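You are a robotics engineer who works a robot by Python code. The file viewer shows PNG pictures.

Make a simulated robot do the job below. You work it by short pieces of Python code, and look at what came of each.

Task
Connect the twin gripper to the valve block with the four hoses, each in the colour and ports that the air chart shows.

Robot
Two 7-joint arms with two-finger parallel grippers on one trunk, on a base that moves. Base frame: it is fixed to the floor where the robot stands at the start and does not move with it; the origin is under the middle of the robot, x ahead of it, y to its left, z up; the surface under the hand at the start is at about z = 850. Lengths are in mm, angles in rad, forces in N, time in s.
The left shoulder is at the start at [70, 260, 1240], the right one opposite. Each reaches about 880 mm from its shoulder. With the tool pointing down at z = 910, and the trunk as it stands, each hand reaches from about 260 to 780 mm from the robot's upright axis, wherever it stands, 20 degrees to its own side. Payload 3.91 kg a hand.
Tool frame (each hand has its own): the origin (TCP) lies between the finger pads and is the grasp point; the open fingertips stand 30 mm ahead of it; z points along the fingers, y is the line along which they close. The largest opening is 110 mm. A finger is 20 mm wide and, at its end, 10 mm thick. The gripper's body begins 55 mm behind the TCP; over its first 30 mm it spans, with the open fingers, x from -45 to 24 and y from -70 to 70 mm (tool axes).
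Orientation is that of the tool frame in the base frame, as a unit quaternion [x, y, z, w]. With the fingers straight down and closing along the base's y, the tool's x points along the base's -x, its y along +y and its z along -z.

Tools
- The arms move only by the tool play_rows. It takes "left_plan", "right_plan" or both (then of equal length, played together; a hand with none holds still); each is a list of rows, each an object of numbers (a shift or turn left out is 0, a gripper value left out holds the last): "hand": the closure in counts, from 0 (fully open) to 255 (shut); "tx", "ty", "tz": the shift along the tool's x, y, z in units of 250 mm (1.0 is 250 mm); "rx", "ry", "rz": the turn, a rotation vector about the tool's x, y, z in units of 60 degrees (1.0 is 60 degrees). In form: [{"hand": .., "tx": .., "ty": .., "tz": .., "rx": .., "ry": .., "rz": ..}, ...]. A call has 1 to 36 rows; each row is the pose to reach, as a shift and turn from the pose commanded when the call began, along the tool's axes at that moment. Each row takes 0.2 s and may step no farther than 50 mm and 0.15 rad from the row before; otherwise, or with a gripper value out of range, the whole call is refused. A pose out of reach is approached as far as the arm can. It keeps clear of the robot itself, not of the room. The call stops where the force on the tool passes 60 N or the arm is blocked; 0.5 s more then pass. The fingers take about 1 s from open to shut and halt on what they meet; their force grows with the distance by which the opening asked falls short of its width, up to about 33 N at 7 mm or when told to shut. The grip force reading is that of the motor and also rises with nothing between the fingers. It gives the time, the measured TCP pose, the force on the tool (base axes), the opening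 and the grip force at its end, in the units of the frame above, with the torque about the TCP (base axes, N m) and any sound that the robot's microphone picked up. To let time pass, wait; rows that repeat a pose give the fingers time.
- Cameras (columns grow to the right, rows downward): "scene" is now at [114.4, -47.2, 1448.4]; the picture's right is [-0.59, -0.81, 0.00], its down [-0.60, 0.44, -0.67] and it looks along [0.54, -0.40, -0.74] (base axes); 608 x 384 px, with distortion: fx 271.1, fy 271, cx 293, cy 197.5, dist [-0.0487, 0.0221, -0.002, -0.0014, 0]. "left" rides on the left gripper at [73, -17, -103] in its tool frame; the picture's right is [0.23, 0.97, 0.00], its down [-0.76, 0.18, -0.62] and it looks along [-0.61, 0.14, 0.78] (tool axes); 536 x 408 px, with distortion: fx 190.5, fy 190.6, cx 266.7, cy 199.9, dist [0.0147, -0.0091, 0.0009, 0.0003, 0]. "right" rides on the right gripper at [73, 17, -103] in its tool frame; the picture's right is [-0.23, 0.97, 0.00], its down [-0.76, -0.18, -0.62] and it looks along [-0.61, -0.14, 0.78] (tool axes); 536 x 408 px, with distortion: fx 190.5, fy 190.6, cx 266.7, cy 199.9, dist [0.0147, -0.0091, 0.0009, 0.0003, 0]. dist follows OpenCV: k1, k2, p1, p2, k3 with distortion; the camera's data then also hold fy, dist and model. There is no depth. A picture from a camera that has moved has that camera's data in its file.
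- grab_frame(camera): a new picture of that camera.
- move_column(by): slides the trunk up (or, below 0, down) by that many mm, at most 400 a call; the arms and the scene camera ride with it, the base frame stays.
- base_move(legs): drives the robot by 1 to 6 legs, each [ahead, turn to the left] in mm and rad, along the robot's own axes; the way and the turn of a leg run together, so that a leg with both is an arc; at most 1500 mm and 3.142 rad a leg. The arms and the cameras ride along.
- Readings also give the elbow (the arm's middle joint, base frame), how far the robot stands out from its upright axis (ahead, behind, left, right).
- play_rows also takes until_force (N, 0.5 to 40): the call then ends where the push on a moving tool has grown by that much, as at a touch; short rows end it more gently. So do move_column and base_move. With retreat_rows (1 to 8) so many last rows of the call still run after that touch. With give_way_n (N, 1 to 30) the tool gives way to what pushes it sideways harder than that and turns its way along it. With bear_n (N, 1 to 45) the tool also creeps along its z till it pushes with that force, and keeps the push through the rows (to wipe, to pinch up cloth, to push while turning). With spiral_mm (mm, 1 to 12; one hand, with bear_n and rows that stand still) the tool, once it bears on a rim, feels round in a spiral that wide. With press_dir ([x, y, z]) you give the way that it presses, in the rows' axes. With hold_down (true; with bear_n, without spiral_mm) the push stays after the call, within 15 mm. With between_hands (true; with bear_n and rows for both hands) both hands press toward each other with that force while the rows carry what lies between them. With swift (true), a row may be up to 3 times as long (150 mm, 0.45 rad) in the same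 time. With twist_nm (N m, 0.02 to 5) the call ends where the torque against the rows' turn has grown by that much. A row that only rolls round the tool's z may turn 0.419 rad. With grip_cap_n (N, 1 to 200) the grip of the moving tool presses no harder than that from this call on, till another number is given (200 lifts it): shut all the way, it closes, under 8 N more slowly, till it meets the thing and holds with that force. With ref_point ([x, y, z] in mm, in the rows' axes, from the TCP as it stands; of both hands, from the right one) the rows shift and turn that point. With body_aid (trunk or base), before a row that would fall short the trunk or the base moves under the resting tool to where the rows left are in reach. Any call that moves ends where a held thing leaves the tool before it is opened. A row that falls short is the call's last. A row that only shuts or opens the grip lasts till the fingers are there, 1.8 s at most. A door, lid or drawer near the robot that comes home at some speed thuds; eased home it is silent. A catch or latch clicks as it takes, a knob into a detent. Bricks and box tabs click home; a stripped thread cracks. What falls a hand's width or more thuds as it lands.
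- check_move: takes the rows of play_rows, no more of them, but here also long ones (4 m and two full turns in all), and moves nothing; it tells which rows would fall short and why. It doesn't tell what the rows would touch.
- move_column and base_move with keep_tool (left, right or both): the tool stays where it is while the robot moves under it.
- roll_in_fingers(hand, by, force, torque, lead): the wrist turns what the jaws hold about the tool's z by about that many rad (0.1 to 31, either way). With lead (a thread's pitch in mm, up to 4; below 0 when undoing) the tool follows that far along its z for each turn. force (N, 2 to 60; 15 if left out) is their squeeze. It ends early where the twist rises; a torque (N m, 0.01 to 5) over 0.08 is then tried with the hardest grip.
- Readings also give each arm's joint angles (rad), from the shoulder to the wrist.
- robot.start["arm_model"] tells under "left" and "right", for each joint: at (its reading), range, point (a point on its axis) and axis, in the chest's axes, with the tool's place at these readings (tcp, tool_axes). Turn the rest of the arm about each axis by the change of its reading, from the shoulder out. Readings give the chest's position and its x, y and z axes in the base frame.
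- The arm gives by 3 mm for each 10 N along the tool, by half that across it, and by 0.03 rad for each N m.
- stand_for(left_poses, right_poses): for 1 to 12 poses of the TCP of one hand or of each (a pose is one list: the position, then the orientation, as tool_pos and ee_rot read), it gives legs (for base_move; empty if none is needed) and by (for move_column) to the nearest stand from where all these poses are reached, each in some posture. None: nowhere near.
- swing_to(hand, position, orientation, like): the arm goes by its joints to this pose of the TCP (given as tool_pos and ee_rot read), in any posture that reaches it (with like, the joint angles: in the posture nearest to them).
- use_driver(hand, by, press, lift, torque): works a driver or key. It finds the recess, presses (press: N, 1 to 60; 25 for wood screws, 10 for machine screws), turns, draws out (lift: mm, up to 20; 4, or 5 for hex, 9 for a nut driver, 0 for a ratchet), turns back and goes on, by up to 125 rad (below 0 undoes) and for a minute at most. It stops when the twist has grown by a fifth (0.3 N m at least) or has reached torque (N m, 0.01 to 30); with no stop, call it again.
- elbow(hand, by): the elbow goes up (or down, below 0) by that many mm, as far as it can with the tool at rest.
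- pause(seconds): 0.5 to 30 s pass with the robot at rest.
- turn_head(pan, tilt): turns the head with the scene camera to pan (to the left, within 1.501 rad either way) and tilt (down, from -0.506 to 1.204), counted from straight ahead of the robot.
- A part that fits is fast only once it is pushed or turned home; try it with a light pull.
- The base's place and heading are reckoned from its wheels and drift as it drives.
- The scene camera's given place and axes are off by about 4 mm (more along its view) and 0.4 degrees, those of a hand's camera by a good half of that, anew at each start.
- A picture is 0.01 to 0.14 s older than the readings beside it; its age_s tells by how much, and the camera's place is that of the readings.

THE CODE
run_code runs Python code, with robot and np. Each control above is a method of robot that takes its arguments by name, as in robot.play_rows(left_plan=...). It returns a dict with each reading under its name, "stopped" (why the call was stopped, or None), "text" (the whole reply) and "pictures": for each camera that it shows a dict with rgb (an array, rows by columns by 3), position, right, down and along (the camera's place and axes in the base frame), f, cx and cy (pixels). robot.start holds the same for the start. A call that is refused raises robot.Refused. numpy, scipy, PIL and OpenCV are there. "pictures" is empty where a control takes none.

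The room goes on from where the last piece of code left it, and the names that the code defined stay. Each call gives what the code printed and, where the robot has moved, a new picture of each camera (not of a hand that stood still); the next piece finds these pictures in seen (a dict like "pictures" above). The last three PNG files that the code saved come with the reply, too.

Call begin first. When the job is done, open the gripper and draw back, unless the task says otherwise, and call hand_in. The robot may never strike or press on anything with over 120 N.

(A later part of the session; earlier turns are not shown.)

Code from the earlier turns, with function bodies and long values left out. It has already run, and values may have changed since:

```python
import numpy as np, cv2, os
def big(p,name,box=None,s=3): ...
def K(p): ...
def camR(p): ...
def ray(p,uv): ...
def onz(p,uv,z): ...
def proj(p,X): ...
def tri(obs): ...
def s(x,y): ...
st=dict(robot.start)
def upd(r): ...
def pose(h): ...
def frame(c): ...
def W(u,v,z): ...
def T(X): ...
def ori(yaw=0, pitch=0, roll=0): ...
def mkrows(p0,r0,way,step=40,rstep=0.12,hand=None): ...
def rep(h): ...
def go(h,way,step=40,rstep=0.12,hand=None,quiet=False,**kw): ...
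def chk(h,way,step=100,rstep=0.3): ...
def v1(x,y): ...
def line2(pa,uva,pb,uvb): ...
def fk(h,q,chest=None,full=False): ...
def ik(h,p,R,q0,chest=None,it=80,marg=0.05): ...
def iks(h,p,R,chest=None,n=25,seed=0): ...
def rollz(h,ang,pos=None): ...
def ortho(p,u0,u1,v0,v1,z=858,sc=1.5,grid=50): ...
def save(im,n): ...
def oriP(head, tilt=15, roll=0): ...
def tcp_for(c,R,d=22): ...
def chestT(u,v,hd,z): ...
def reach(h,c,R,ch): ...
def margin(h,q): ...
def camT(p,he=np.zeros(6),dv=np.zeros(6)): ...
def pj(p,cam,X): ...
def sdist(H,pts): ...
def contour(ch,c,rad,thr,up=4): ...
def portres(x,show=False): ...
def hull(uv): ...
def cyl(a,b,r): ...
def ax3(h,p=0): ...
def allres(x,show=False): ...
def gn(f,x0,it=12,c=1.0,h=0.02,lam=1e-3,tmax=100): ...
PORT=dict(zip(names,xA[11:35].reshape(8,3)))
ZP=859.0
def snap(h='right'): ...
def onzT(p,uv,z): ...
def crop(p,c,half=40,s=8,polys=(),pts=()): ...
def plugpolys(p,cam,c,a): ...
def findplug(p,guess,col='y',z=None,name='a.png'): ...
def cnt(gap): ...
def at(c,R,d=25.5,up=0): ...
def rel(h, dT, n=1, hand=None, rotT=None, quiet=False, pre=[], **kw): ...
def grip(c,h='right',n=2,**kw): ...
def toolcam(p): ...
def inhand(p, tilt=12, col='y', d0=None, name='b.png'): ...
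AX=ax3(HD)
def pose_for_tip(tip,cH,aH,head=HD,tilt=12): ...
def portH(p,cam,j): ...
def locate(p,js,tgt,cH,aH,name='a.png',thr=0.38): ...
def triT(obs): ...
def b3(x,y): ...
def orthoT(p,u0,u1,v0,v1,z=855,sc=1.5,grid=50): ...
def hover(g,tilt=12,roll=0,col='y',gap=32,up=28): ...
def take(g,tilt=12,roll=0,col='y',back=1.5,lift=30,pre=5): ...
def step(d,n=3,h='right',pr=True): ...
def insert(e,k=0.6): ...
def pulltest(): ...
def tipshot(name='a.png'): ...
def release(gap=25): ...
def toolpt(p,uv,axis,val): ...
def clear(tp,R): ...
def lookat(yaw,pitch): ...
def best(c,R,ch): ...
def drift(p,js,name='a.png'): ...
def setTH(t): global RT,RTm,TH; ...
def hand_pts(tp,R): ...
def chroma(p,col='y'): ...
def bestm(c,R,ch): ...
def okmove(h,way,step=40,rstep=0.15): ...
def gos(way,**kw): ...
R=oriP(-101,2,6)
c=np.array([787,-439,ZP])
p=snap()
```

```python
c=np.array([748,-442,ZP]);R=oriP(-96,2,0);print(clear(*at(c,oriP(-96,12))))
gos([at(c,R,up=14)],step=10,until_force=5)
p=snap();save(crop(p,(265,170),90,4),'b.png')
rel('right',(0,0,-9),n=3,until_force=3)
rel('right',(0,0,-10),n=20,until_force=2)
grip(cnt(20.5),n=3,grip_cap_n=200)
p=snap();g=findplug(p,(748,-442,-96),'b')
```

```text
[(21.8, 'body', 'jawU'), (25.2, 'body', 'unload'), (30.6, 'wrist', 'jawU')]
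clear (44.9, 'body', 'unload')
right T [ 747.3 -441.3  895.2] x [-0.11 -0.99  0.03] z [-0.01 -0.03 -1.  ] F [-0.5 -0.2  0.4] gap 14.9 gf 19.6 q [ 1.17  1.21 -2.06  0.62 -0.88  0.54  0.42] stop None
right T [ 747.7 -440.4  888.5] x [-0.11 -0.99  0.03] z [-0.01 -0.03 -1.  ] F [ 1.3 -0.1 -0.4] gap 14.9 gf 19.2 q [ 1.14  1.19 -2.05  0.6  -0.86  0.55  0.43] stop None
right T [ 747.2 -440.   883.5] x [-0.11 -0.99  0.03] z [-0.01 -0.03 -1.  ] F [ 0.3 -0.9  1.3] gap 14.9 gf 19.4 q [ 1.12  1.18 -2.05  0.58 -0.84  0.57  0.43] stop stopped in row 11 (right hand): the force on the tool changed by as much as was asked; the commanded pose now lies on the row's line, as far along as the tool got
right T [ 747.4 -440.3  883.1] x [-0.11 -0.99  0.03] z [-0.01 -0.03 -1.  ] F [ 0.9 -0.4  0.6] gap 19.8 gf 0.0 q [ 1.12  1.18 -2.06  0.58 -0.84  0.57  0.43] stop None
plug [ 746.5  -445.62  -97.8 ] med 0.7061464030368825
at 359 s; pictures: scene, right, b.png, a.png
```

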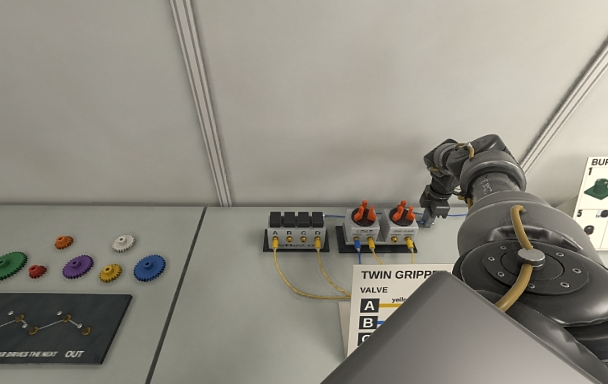

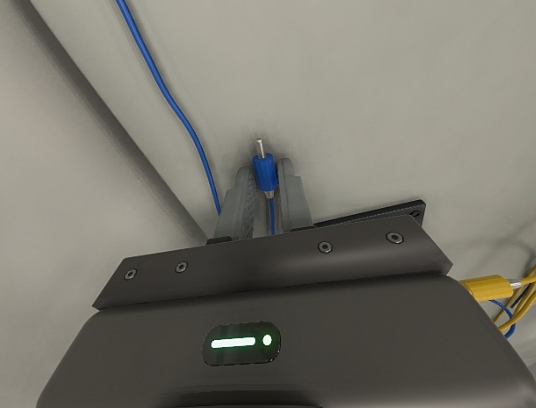

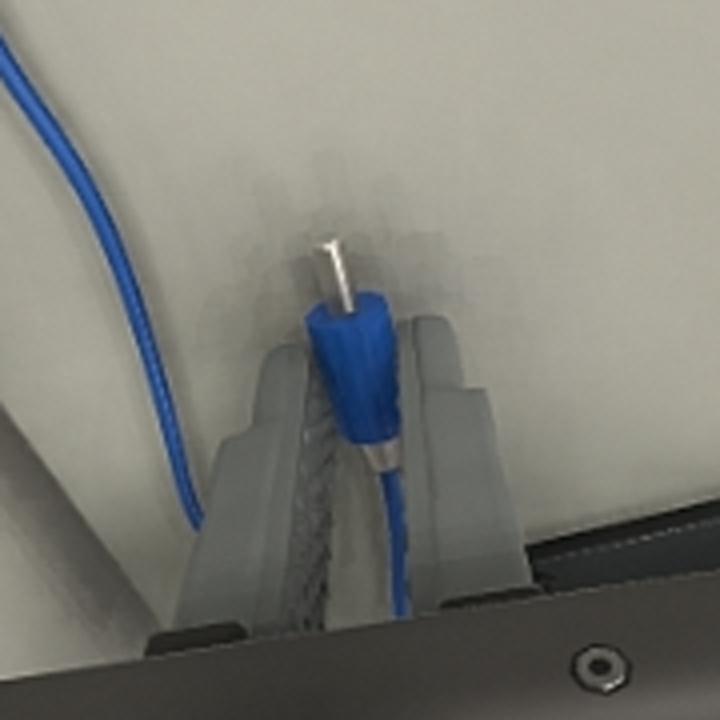

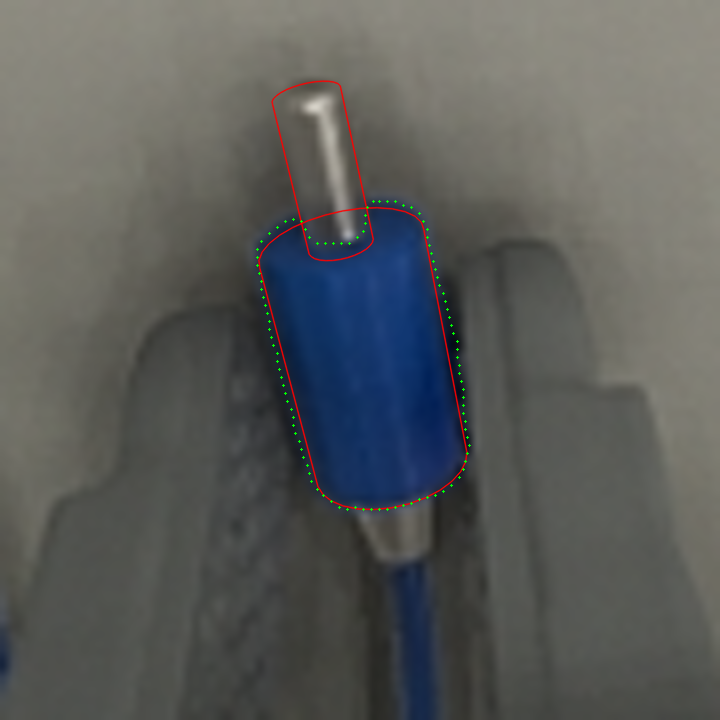

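```python
c=np.array([747,g[1],ZP])-3*ax3(-96);R=oriP(-96,12)
go('right',[at(c,R,up=0.5)],step=3,rstep=0.04,until_force=4)
rel('right',(0,0,-7),n=14,until_force=2.5)
rel('right',(0,0,0.7),quiet=True)
grip(255,n=3)
rel('right',(3,4,30),n=3)
p=snap();cH,aH=inhand(p,col='b')
assert 13<st['right_finger_gap']<17
w=[(W(755,-415,985),oriP(-92,12)),(W(757,-330,1035),oriP(-85,12)),(W(755,-220,1045),oriP(-70,12)),(W(745,-110,1040),oriP(-50,12))]
gos(w,step=20,rstep=0.08,until_force=5)
p=snap();save(orthoT(p,550,870,-500,150,z=858,sc=2),'a.png')
s_=frame('scene');big(s_,'c.png',(250,170,520,300),4)
```

```text
right T [ 748.5 -437.9  887. ] x [-0.1  -0.97  0.21] z [-0.03 -0.21 -0.98] F [-0.6 -0.7  0.6] gap 19.8 gf 0.0 q [ 1.18  1.15 -2.08  0.64 -0.95  0.35  0.46] stop None
right T [ 747.  -438.4  881.8] x [-0.1  -0.97  0.21] z [-0.03 -0.21 -0.98] F [-0.3  0.1  0.3] gap 19.8 gf 0.1 q [ 1.16  1.14 -2.08  0.62 -0.94  0.36  0.47] stop stopped in row 12 (right hand): the force on the tool changed by as much as was asked; the commanded pose now lies on the row's line, as far along as the tool got
right T [ 747.4 -438.4  881.7] x [-0.1  -0.97  0.21] z [-0.03 -0.21 -0.98] F [0.5 0.4 0.4] gap 14.4 gf 32.8 q [ 1.16  1.14 -2.08  0.62 -0.94  0.36  0.47] stop None
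right T [ 749.6 -435.1  911.9] x [-0.1  -0.97  0.21] z [-0.03 -0.21 -0.98] F [0.6 0.2 0. ] gap 14.4 gf 33.4 q [ 1.28  1.2  -2.07  0.72 -1.03  0.28  0.43] stop None
inhand [ 6.2  -0.07  0.43] [ 1.02 -0.07 25.06] med 0.41386829992570995
clear (24.5, 'body', 'jawU')
right T [ 744.2 -107.7 1040.2] x [ 0.63 -0.75  0.21] z [ 0.14 -0.16 -0.98] F [-0.  -0.5  0.1] gap 14.4 gf 32.9 q [ 1.77  0.95 -2.07  1.45 -1.34 -0.04  0.45] stop None
at 382 s; pictures: scene, right, b.png, a.png, c.png
```

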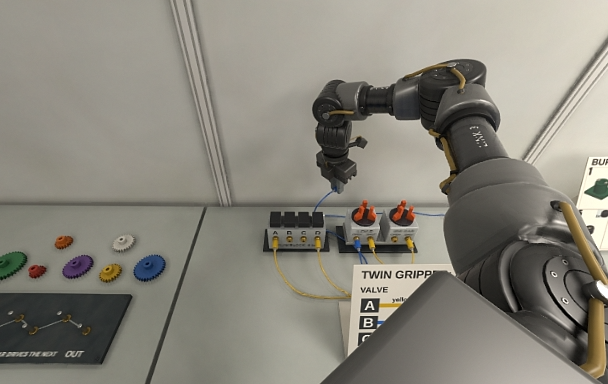

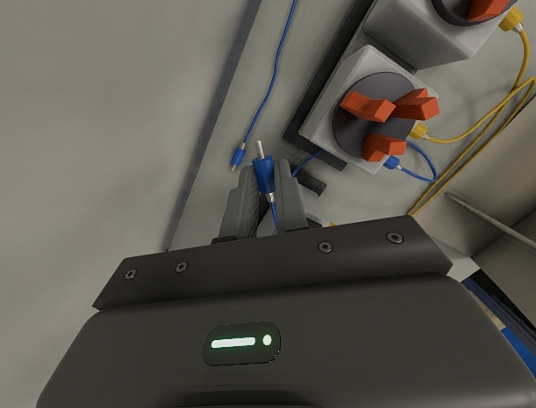

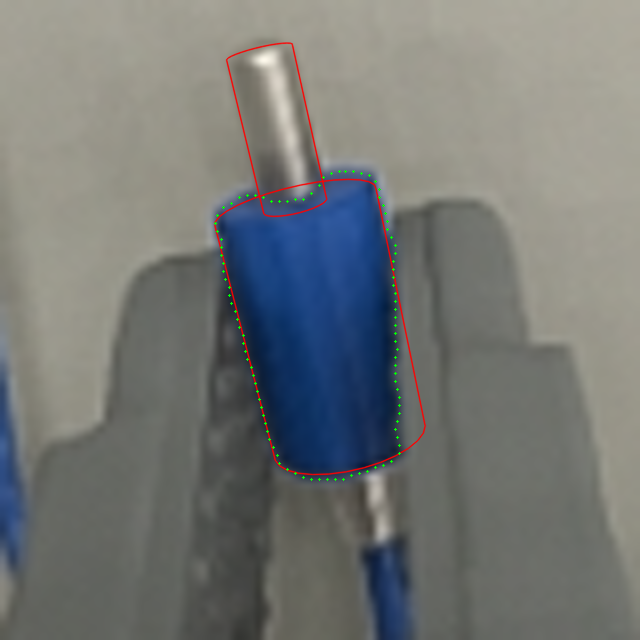

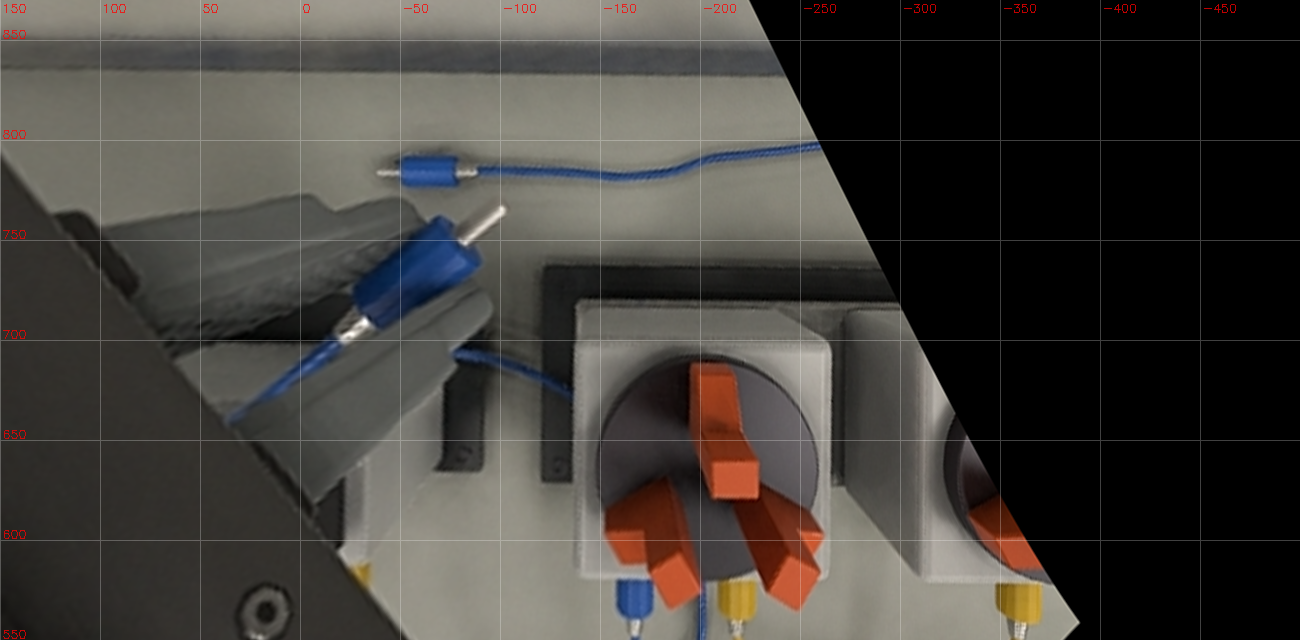

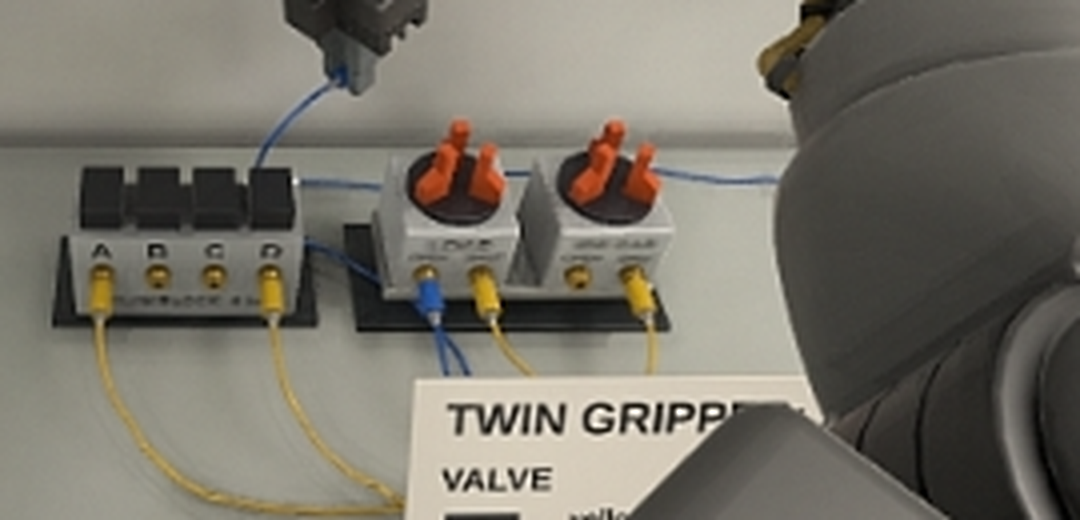

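```python
gos([(W(735,-108,1085),oriP(-20,12)),(W(715,-105,1110),oriP(5,12))],step=15,rstep=0.08,until_force=4)
s_=frame('scene');big(s_,'a.png',(250,130,520,300),4)
gos([(W(650,-103,1105),oriP(3,12)),(W(600,-95,1085),oriP(0,12))],step=15,rstep=0.08,until_force=4)
s_=frame('scene');big(s_,'b.png',(250,130,520,300),4)
```

```text
clear (49.4, 'cam', 'wall')
right T [ 715.3 -105.2 1109.8] x [0.97 0.09 0.2 ] z [ 0.2   0.02 -0.98] F [-0.   0.1 -0.1] gap 14.4 gf 33.1 q [ 2.03  1.12 -2.12  1.75 -1.32 -0.02 -0.4 ] stop None
clear (113.8, 'body', 'charttop')
right T [ 601.2  -97.1 1083.4] x [0.98 0.01 0.21] z [ 0.21 -0.   -0.98] F [ 0.3 -0.2 -0.4] gap 14.4 gf 33.2 q [ 1.97  1.15 -2.09  2.22 -1.38 -0.18  0.12] stop None
at 391 s; pictures: scene, right, a.png, b.png
```

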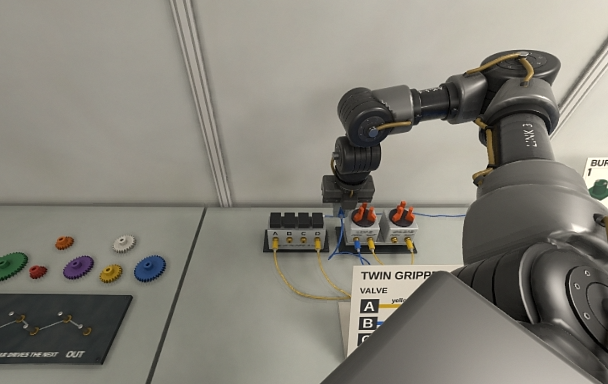

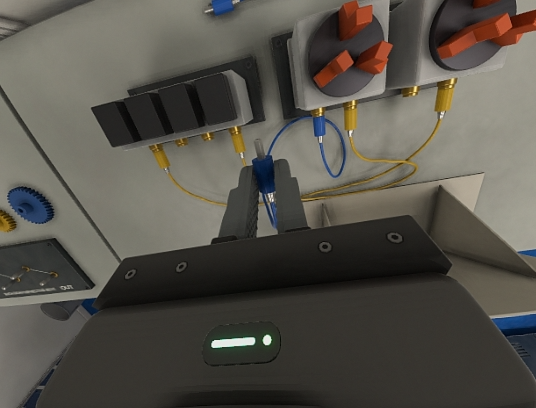

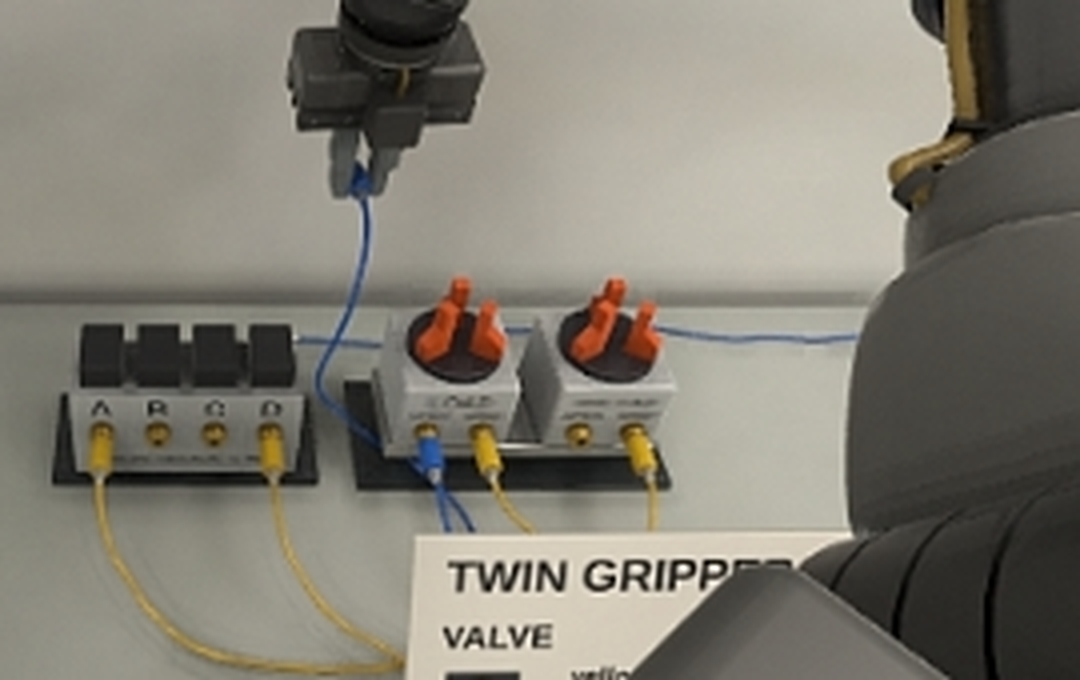

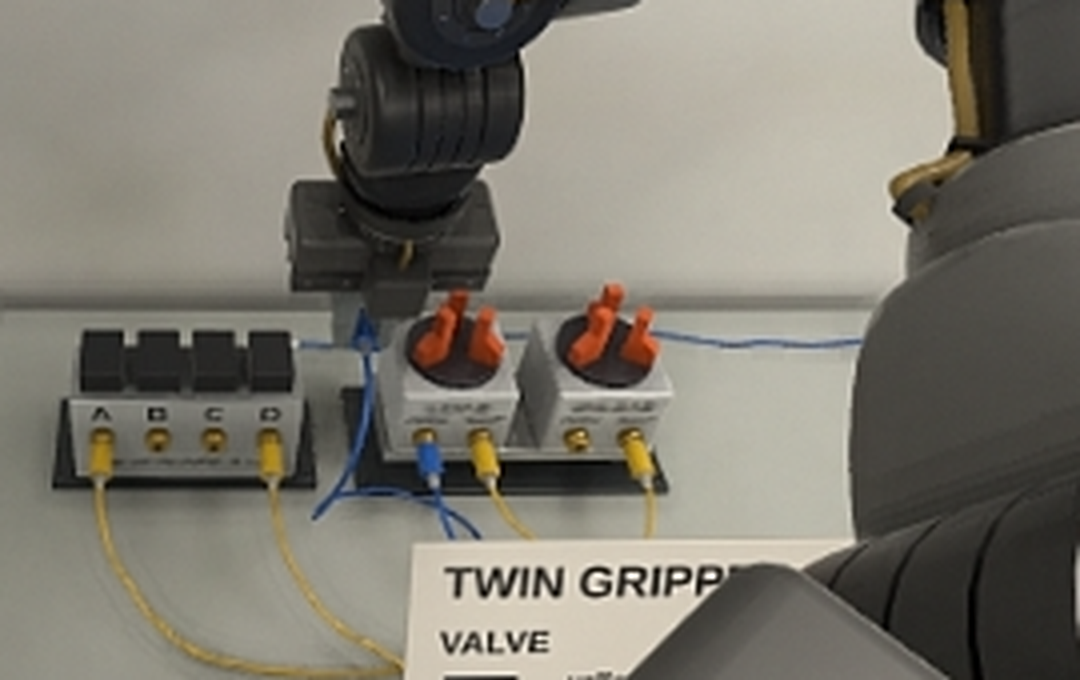

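```python
gos([(W(560,-20,1090),oriP(0,12)),(W(545,60,1080),oriP(0,12))],step=15,until_force=4)
s_=frame('scene');big(s_,'b.png',(230,150,500,320),4)
pt,R=pose_for_tip(PORT['B']-AX*8,cH,aH)
gos([(W(550,45,970),oriP(0,12)),(pt-W(15,0,-3),R),(pt,R)],step=12,until_force=4)
p=snap();e,a=locate(p,['B','C'],'B',cH,aH)
```

```text
clear (85.0, 'body', 'charttop')
right T [ 544.8   62.7 1081.1] x [ 0.98 -0.    0.21] z [ 0.21 -0.   -0.98] F [0.5 0.1 0.1] gap 14.4 gf 33.7 q [ 1.91  0.62 -2.08  2.16 -1.28 -0.11  0.57] stop None
clear (47.9, 'body', 'coil')
right T [591.   33.9 935.1] x [ 0.98 -0.01  0.21] z [ 0.21  0.01 -0.98] F [0.1 0.7 0. ] gap 14.4 gf 32.9 q [ 1.59  0.69 -2.17  1.88 -1.04 -0.37  0.25] stop None
cam corr [1.17 1.33 0.13 0.06 0.02 0.07] | port-tip [ 6.06  0.35 -0.76] axis [ 1.   -0.02  0.01] n 2
at 406 s; pictures: scene, right, b.png, a.png
```

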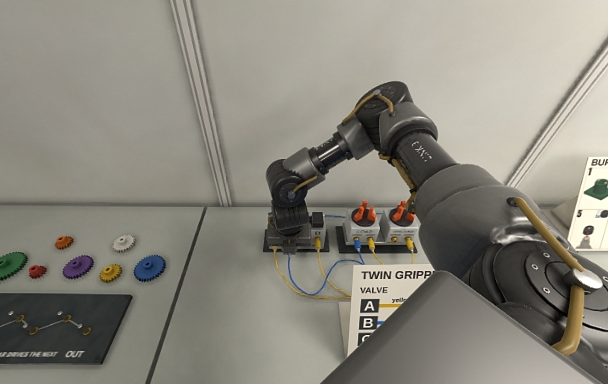

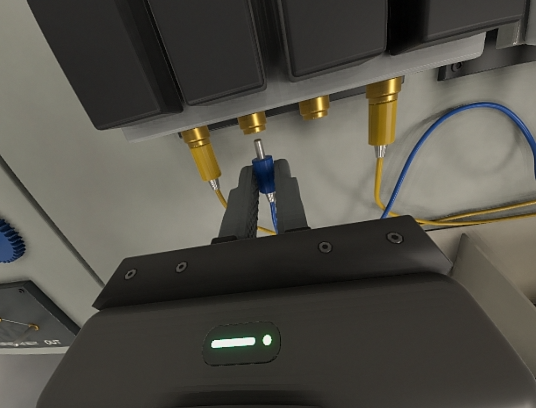

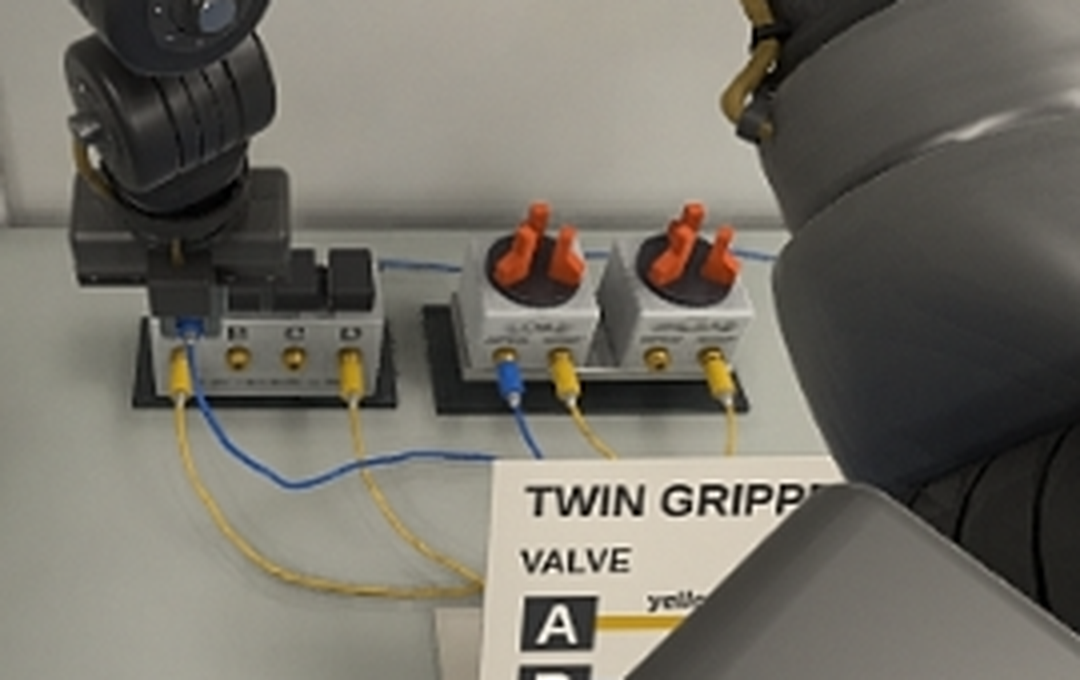

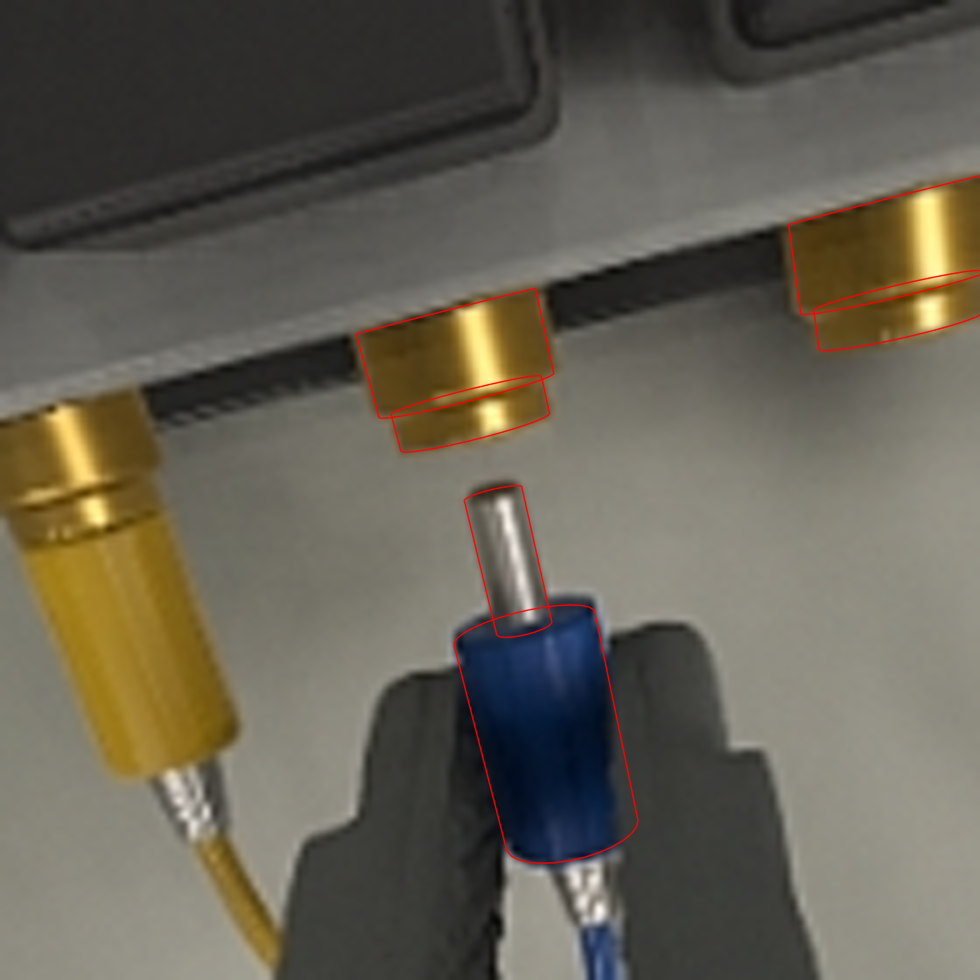

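```python
ok=insert(e+[0,0,0.5],0.8);print(ok)
if ok: ok=pulltest();print(ok)
tipshot()
if ok:
    release()
    gos([(W(600,-20,1060),oriP(10,12)),(W(700,-60,1070),oriP(50,12)),(W(775,-66,1040),oriP(88,12))],hand=cnt(30))
    p=snap();g=findplug(p,(785,-64,90),'b',name='b.png')
```

```text
cmd -0.7 dep 0.5 [ 0.1 -0.1 -0.1] 
cmd 0.6 dep 0.9 [-0.2  0.1 -0.3] 
cmd 1.9 dep 3.1 [-1.8 -0.6 -0.6] 
cmd 3.2 dep 3.6 [-2.7 -0.5 -0.1] 
cmd 4.5 dep 3.4 [-3.7  0.1 -0.4] 
cmd 5.8 dep 7.5 [-3.  -0.3  0.2] 
cmd 7.1 dep 6.9 [-3.2 -0.3  0. ] 
cmd 8.4 dep 7.5 [-5.5 -0.7  0.2] 
cmd 9.7 dep 8.5 [-7.1 -0.1 -1.7] 
cmd 11.0 dep 8.7 [-7.8 -0.1 -0.2] 
cmd 12.3 dep 9.1 [-9.8 -0.6 -1. ] 
cmd 13.6 dep 9.8 [-11.4  -0.7  -0.6] 
cmd 14.9 dep 13.3 [-9.4 -0.7 -0.6] ['heard: snap']
cmd 16.2 dep 14.2 [-9.   0.9  0. ] ['heard: snap']
cmd 17.5 dep 14.3 [-12.6   0.8  -1.3] ['heard: snap']
cmd 18.8 dep 14.3 [-14.6   0.9   0.9] ['heard: snap']
True
pull [5.  0.8 0.9] moved -0.5
True
right T [609.3  35.4 934.4] x [ 0.98 -0.01  0.22] z [ 0.22  0.   -0.98] F [-0.1  0.2 -0.3] gap 24.8 gf 0.1 q [ 1.58  0.7  -2.16  1.82 -1.03 -0.35  0.18] stop None
right T [594.   36.1 980.6] x [ 0.98 -0.01  0.21] z [ 0.21  0.   -0.98] F [ 1.1  0.4 -0.1] gap 24.8 gf 0.1 q [ 1.68  0.72 -2.13  1.94 -1.14 -0.3   0.28] stop None
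clear (24.6, 'body', 'wall')
right T [ 776.7  -65.8 1038.9] x [0.03 0.98 0.21] z [ 0.    0.21 -0.98] F [ 0.   0.3 -1.2] gap 29.7 gf 0.0 q [ 1.76  0.95 -2.15  1.22 -1.02  0.36 -2.12] stop None
plug [784.98 -66.05  89.24] med 0.222133490427467
at 429 s; pictures: scene, right, a.png, b.png
```

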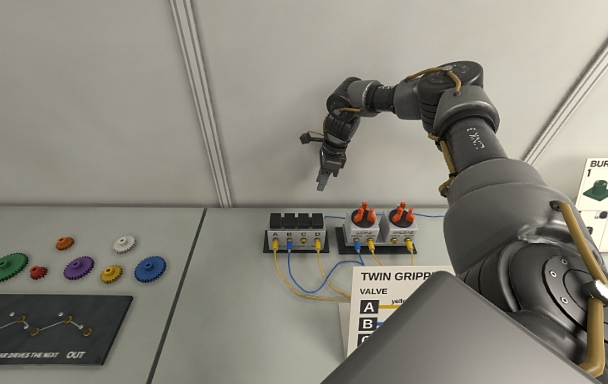

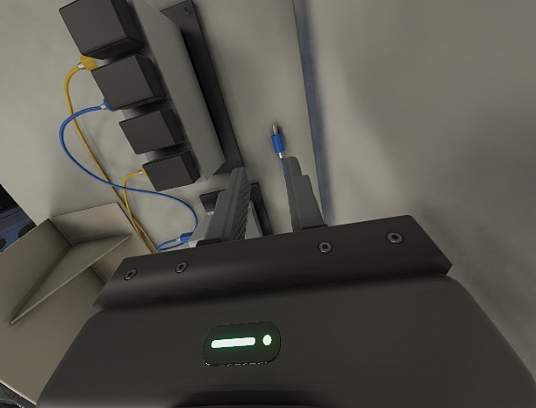

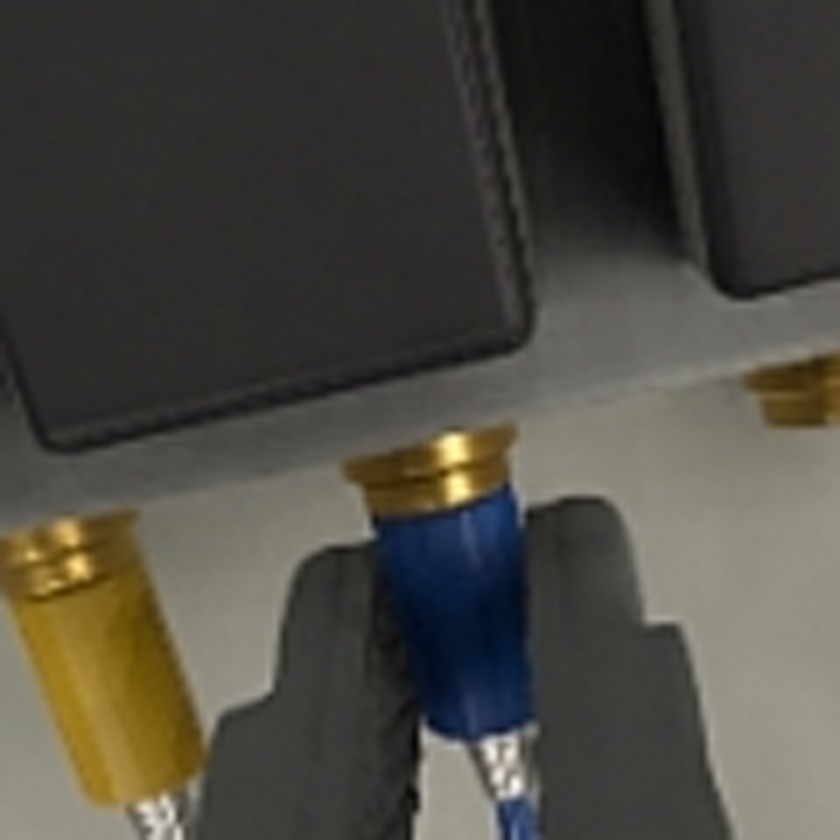

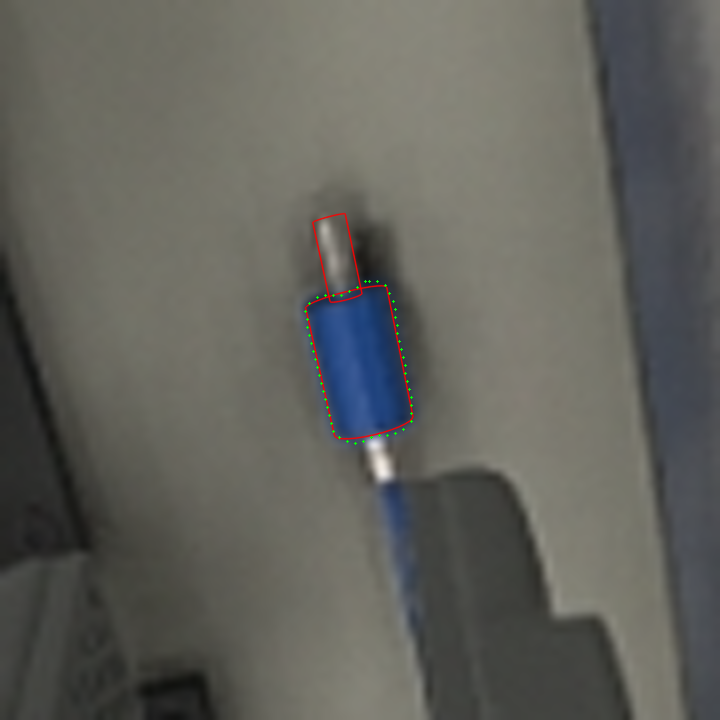

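```python
R=oriP(89.3,12);c=np.array([784,g[1]-2,ZP]);print(clear(*at(c,R)))
assert okmove('right',[at(c,R,up=100),at(c,R)])
gos([at(c,R,up=100),at(c,R,up=28)],step=15,until_force=4)
assert not st['stopped']
p=snap();g=findplug(p,g,'b')
```

```text
[(10.2, 'body', 'jawL'), (11.0, 'body', 'load'), (15.9, 'body', 'wall')]
clear (13.2, 'body', 'jawL')
right T [784.1 -75.1 912.6] x [0.01 0.98 0.21] z [ 0.01  0.21 -0.98] F [ 0.6 -0.  -0.3] gap 29.7 gf 0.0 q [ 1.44  0.86 -2.14  0.99 -0.77  0.39 -2.17] stop None
plug [785.08 -65.1   89.71] med 0.21611690193434185
at 435 s; pictures: scene, right, a.png
```

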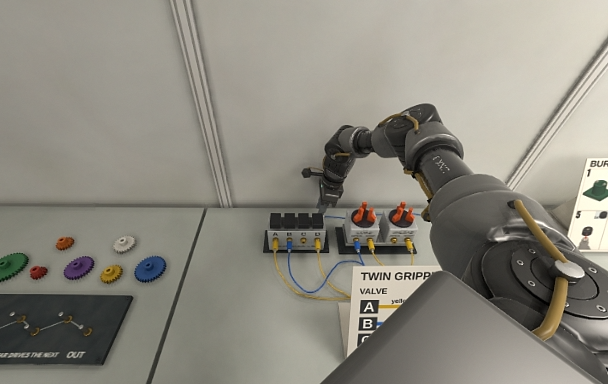

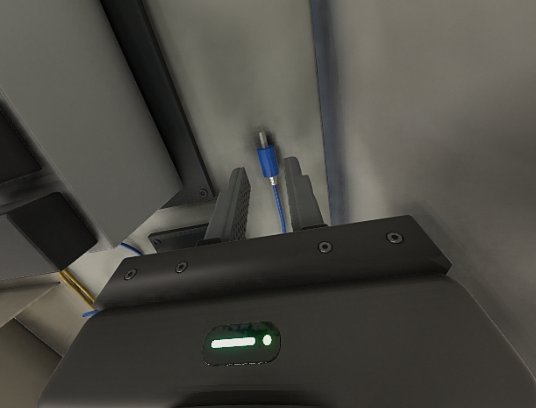

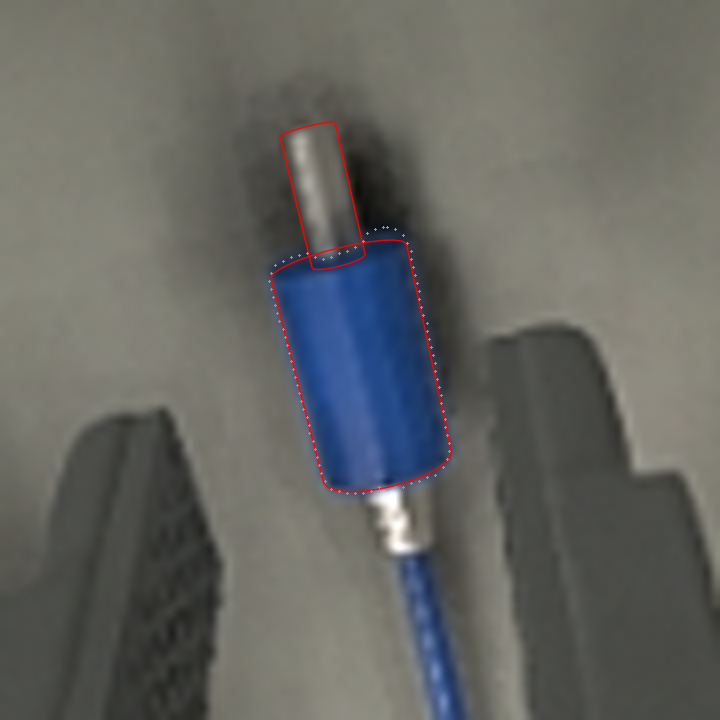

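```python
cH,aH=take(g,col='b',back=2.5)
assert 13<st['right_finger_gap']<17
print(st['chest position'],st['trunk travel left (down, up)'])
for z in(1330,1425):
    ch=chestT(0,0,0.655,z)
    for c,R in[((775,-100,1020),oriP(88,12)),((770,-250,1100),oriP(80,15)),((740,-380,1150),oriP(70,20)),((680,-400,1220),oriP(60,25)),((620,-380,1280),oriP(50,30)),((600,-340,1300),oriP(50,35)),((600,-340,1300),oriP(70,45)),((580,-330,1150),oriP(30,20))]:
        print(z,c,bestm(c,R,ch))
```

```text
right T [784.4 -72.9 887. ] x [0.01 0.98 0.21] z [-0.    0.21 -0.98] F [ 0.6  0.1 -0.9] gap 29.7 gf 0.1 q [ 1.38  0.81 -2.14  0.89 -0.73  0.44 -2.19] stop None
right T [784.9 -72.5 881.3] x [0.01 0.98 0.21] z [-0.    0.21 -0.98] F [ 0.5 -0.5  0.4] gap 29.7 gf 0.1 q [ 1.36  0.8  -2.14  0.87 -0.71  0.44 -2.18] stop stopped in row 18 (right hand): the force on the tool changed by as much as was asked; the commanded pose now lies on the row's line, as far along as the tool got
right T [783.  -71.3 882. ] x [0.01 0.98 0.21] z [ 0.    0.21 -0.98] F [0.3 0.1 0.1] gap 14.4 gf 32.6 q [ 1.36  0.8  -2.14  0.88 -0.72  0.44 -2.18] stop None
right T [782.9 -70.9 911.2] x [0.01 0.98 0.21] z [ 0.    0.21 -0.98] F [-0.2  0.3 -0.2] gap 14.4 gf 32.9 q [ 1.44  0.85 -2.14  0.97 -0.77  0.41 -2.18] stop None
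inhand [ 4.7  -0.39  0.29] [-0.45 -0.39 24.75] med 0.474280157724678
[-0.3, 0.3, 1343.3] [-854.0, 86.0]
1330 (775, -100, 1020) 0.25
1330 (770, -250, 1100) 0.11
1330 (740, -380, 1150) 0.21
1330 (680, -400, 1220) 0.2
1330 (620, -380, 1280) 0.2
1330 (600, -340, 1300) 0.2
1330 (600, -340, 1300) 0.2
1330 (580, -330, 1150) 0.27
1425 (775, -100, 1020) 0.24
1425 (770, -250, 1100) 0.23
1425 (740, -380, 1150) 0.2
1425 (680, -400, 1220) 0.2
1425 (620, -380, 1280) 0.2
1425 (600, -340, 1300) 0.23
1425 (600, -340, 1300) 0.2
1425 (580, -330, 1150) 0.23
at 443 s; pictures: scene, right, b.png
```

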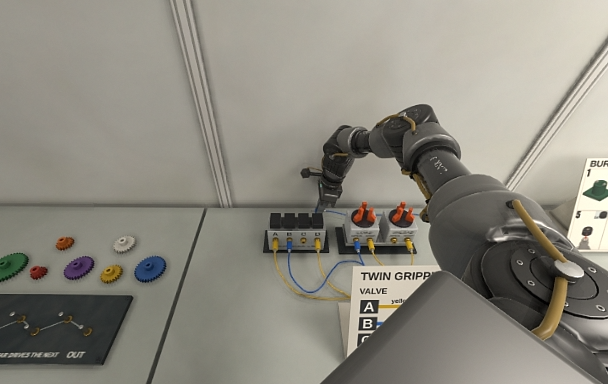

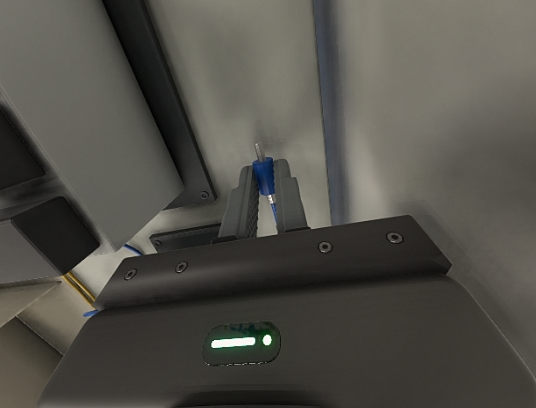

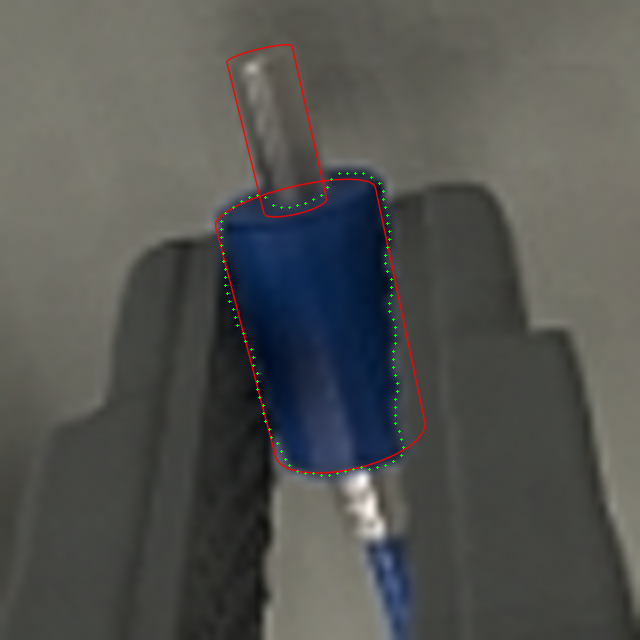

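```python
rel('right',(0,0,-24),n=4,until_force=4)
rel('right',(0,0,-10),n=20,until_force=2)
grip(cnt(20.5),n=3)
rel('right',(0,0,1.5),quiet=True)
rel('right',(0,-3.5,0),n=3)
rel('right',(0,0,-5),n=10,until_force=2.5)
rel('right',(0,0,0.7),quiet=True)
grip(255,n=3)
rel('right',(0,0,30),n=3)
p=snap();cH,aH=inhand(p,col='b')
assert 13<st['right_finger_gap']<17
gos([(W(780,-72,1060),oriP(88,12))],step=20)
upd(robot.move_column(by=75));rep('right')
upd(robot.turn_head(pan=-0.9,tilt=0.7))
s_=frame('scene');big(s_,'a.png',(150,80,560,300),3)
```

```text
right T [784.  -72.2 887.3] x [0.01 0.98 0.21] z [ 0.    0.21 -0.98] F [-0.4 -0.8 -0.3] gap 14.4 gf 33.4 q [ 1.38  0.81 -2.14  0.89 -0.73  0.44 -2.19] stop None
right T [783.7 -72.6 881.1] x [0.01 0.98 0.21] z [ 0.    0.21 -0.98] F [0.7 0.5 1. ] gap 14.4 gf 33.0 q [ 1.36  0.8  -2.14  0.87 -0.72  0.44 -2.19] stop stopped in row 15 (right hand): the force on the tool changed by as much as was asked; the commanded pose now lies on the row's line, as far along as the tool got
right T [783.8 -72.4 880.9] x [0.01 0.98 0.21] z [ 0.    0.21 -0.98] F [-0.2 -0.3  0.1] gap 20.5 gf 0.0 q [ 1.36  0.8  -2.14  0.87 -0.72  0.44 -2.19] stop None
right T [784.1 -75.5 883.3] x [0.01 0.98 0.21] z [ 0.    0.21 -0.98] F [ 0.2  0.3 -0.5] gap 20.5 gf 0.1 q [ 1.36  0.81 -2.14  0.88 -0.72  0.44 -2.19] stop None
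right T [783.7 -74.1 882.1] x [0.01 0.98 0.21] z [ 0.    0.21 -0.98] F [-0.4 -1.4  0.6] gap 20.3 gf 0.0 q [ 1.36  0.81 -2.14  0.88 -0.72  0.44 -2.19] stop stopped in row 8 (right hand): the force on the tool changed by as much as was asked; the commanded pose now lies on the row's line, as far along as the tool got
right T [783.2 -75.7 881.2] x [0.01 0.98 0.21] z [ 0.    0.21 -0.98] F [ 0.2 -0.   0.2] gap 14.4 gf 32.5 q [ 1.36  0.81 -2.14  0.88 -0.72  0.44 -2.19] stop None
right T [784.8 -75.5 911.5] x [0.01 0.98 0.21] z [ 0.    0.21 -0.98] F [ 0.8  0.9 -0.9] gap 14.4 gf 32.5 q [ 1.44  0.85 -2.14  0.96 -0.77  0.41 -2.19] stop None
inhand [ 8.86 -0.4   1.51] [ 3.62 -0.4  25.61] med 0.5542401043150846
clear (19.6, 'body', 'wall')
right T [ 779.8  -72.6 1060.7] x [0.03 0.98 0.21] z [ 0.    0.21 -0.98] F [0.9 0.3 0.4] gap 14.4 gf 33.1 q [ 1.79  0.97 -2.12  1.21 -1.09  0.37 -2.15] stop None
right T [ 780.2  -72.8 1135.5] x [0.04 0.98 0.21] z [ 0.    0.21 -0.98] F [-0.8 -0.2 -0.9] gap 14.4 gf 33.1 q [ 1.8   0.96 -2.15  1.21 -1.07  0.38 -2.14] stop None
at 460 s; pictures: scene, right, left, b.png, a.png
```

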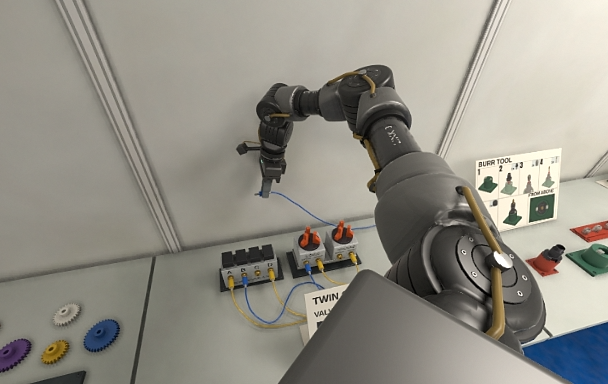

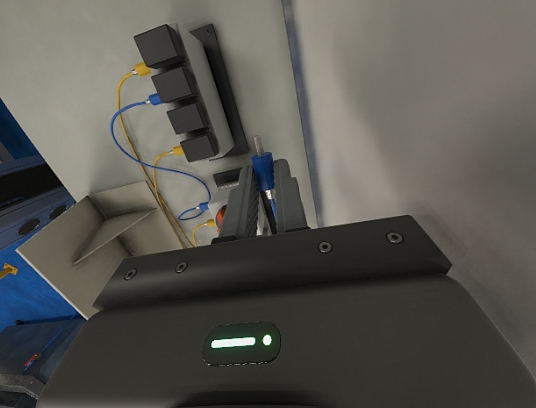

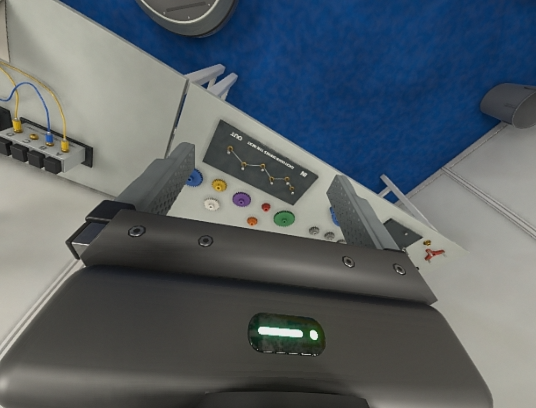

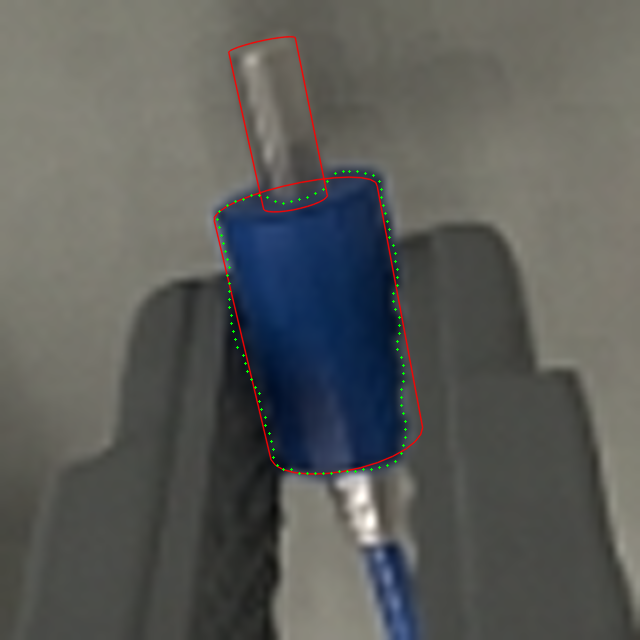

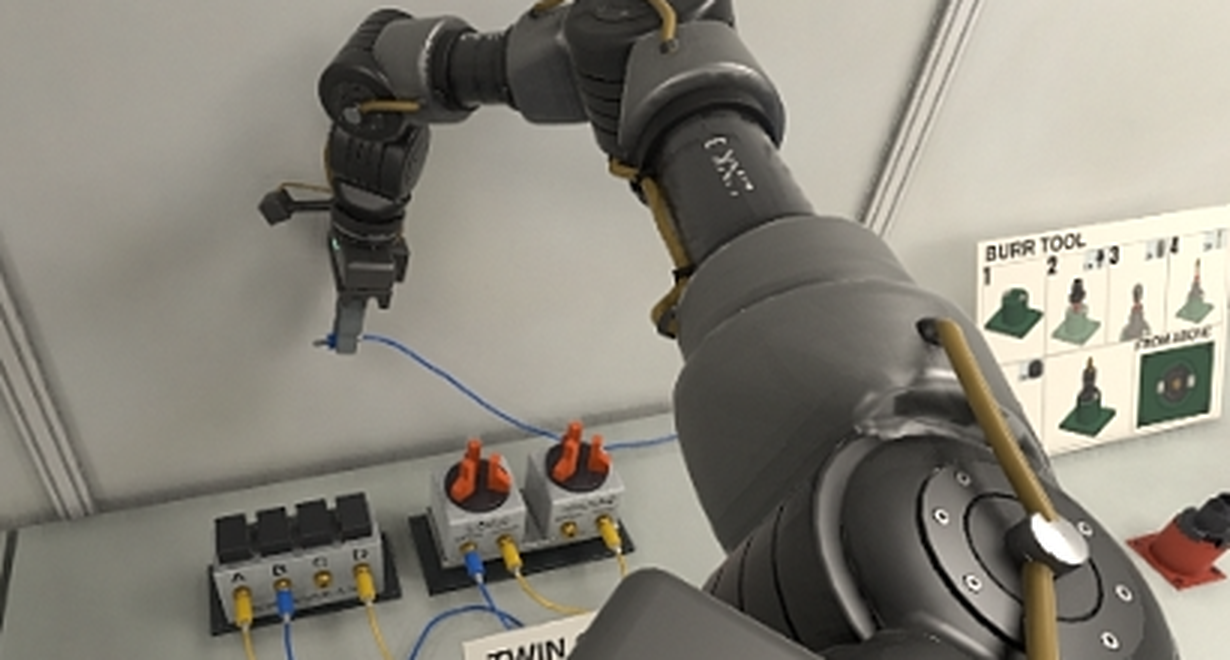

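```python
w=[(W(755,-180,1230),oriP(75,20)),(W(715,-300,1310),oriP(60,28)),(W(660,-380,1360),oriP(45,32))]
gos(w,step=15,rstep=0.06)
print(T(st['right_elbow']))
p=snap();save(orthoT(p,450,870,-800,0,z=858,sc=1.6),'a.png')
```

```text
clear (46.1, 'body', 'wall')
right hand would fall short: row 7, 8, 9, 10, 11 (row 7: joint 3, 5 at its end (1 is at the shoulder); short by 28.0 mm and 0.052 rad; another posture of the arm reaches the last pose; with body_aid the robot looks for a place from which the rows are in reach)
Traceback (most recent call last):
  File "code73", line 3, in <module>
    gos(w,step=15,rstep=0.06)
    ~~~^^^^^^^^^^^^^^^^^^^^^^
  File "code62", line 10, in gos
    assert okmove('right',way)
           ~~~~~~^^^^^^^^^^^^^
AssertionError
at 460 s; pictures: scene
```

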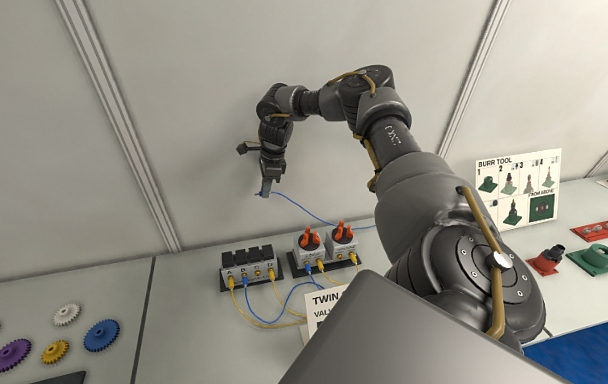

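```python
cands=[[(W(755,-160,1220),oriP(60,25,-15)),(W(725,-280,1300),oriP(35,40,-15)),(W(670,-380,1360),oriP(15,50,0))],
       [(W(755,-160,1220),oriP(50,30,-10)),(W(730,-280,1300),oriP(15,45,0)),(W(680,-380,1360),oriP(-5,55,0))],
       [(W(755,-120,1230),oriP(50,30,-10)),(W(730,-230,1310),oriP(15,50,0)),(W(680,-330,1360),oriP(0,60,0))]]
for w in cands: print(okmove('right',w),[clear(*x)[0] for x in w])
```

```text
True [(69.0, 'body', 'wall'), (115.9, 'cam', 'wall'), (183.4, 'cam', 'wall')]
True [(63.7, 'cam', 'wall'), (112.3, 'cam', 'wall'), (195.1, 'cam', 'wall')]
True [(63.7, 'cam', 'wall'), (123.4, 'cam', 'wall'), (207.2, 'cam', 'wall')]
at 460 s; pictures: scene
```

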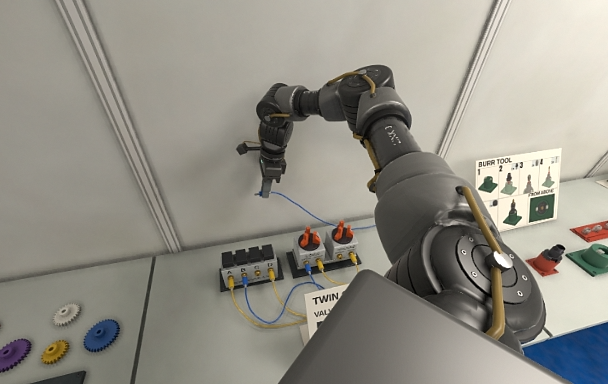

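```python
gos(cands[0],step=15,rstep=0.06)
print(T(st['right_elbow']))
p=snap();save(orthoT(p,450,870,-800,0,z=858,sc=1.6),'a.png')
```

```text
clear (69.0, 'body', 'wall')
right T [ 669.6 -381.4 1360. ] x [0.62 0.17 0.77] z [ 0.74  0.21 -0.64] F [ 0.6  0.5 -0.1] gap 14.4 gf 32.8 q [ 1.59  2.1  -1.09  2.02 -1.19 -0.06 -1.25] stop None
[ 286.1  -534.99 1425.5 ]
at 467 s; pictures: scene, right, a.png
```

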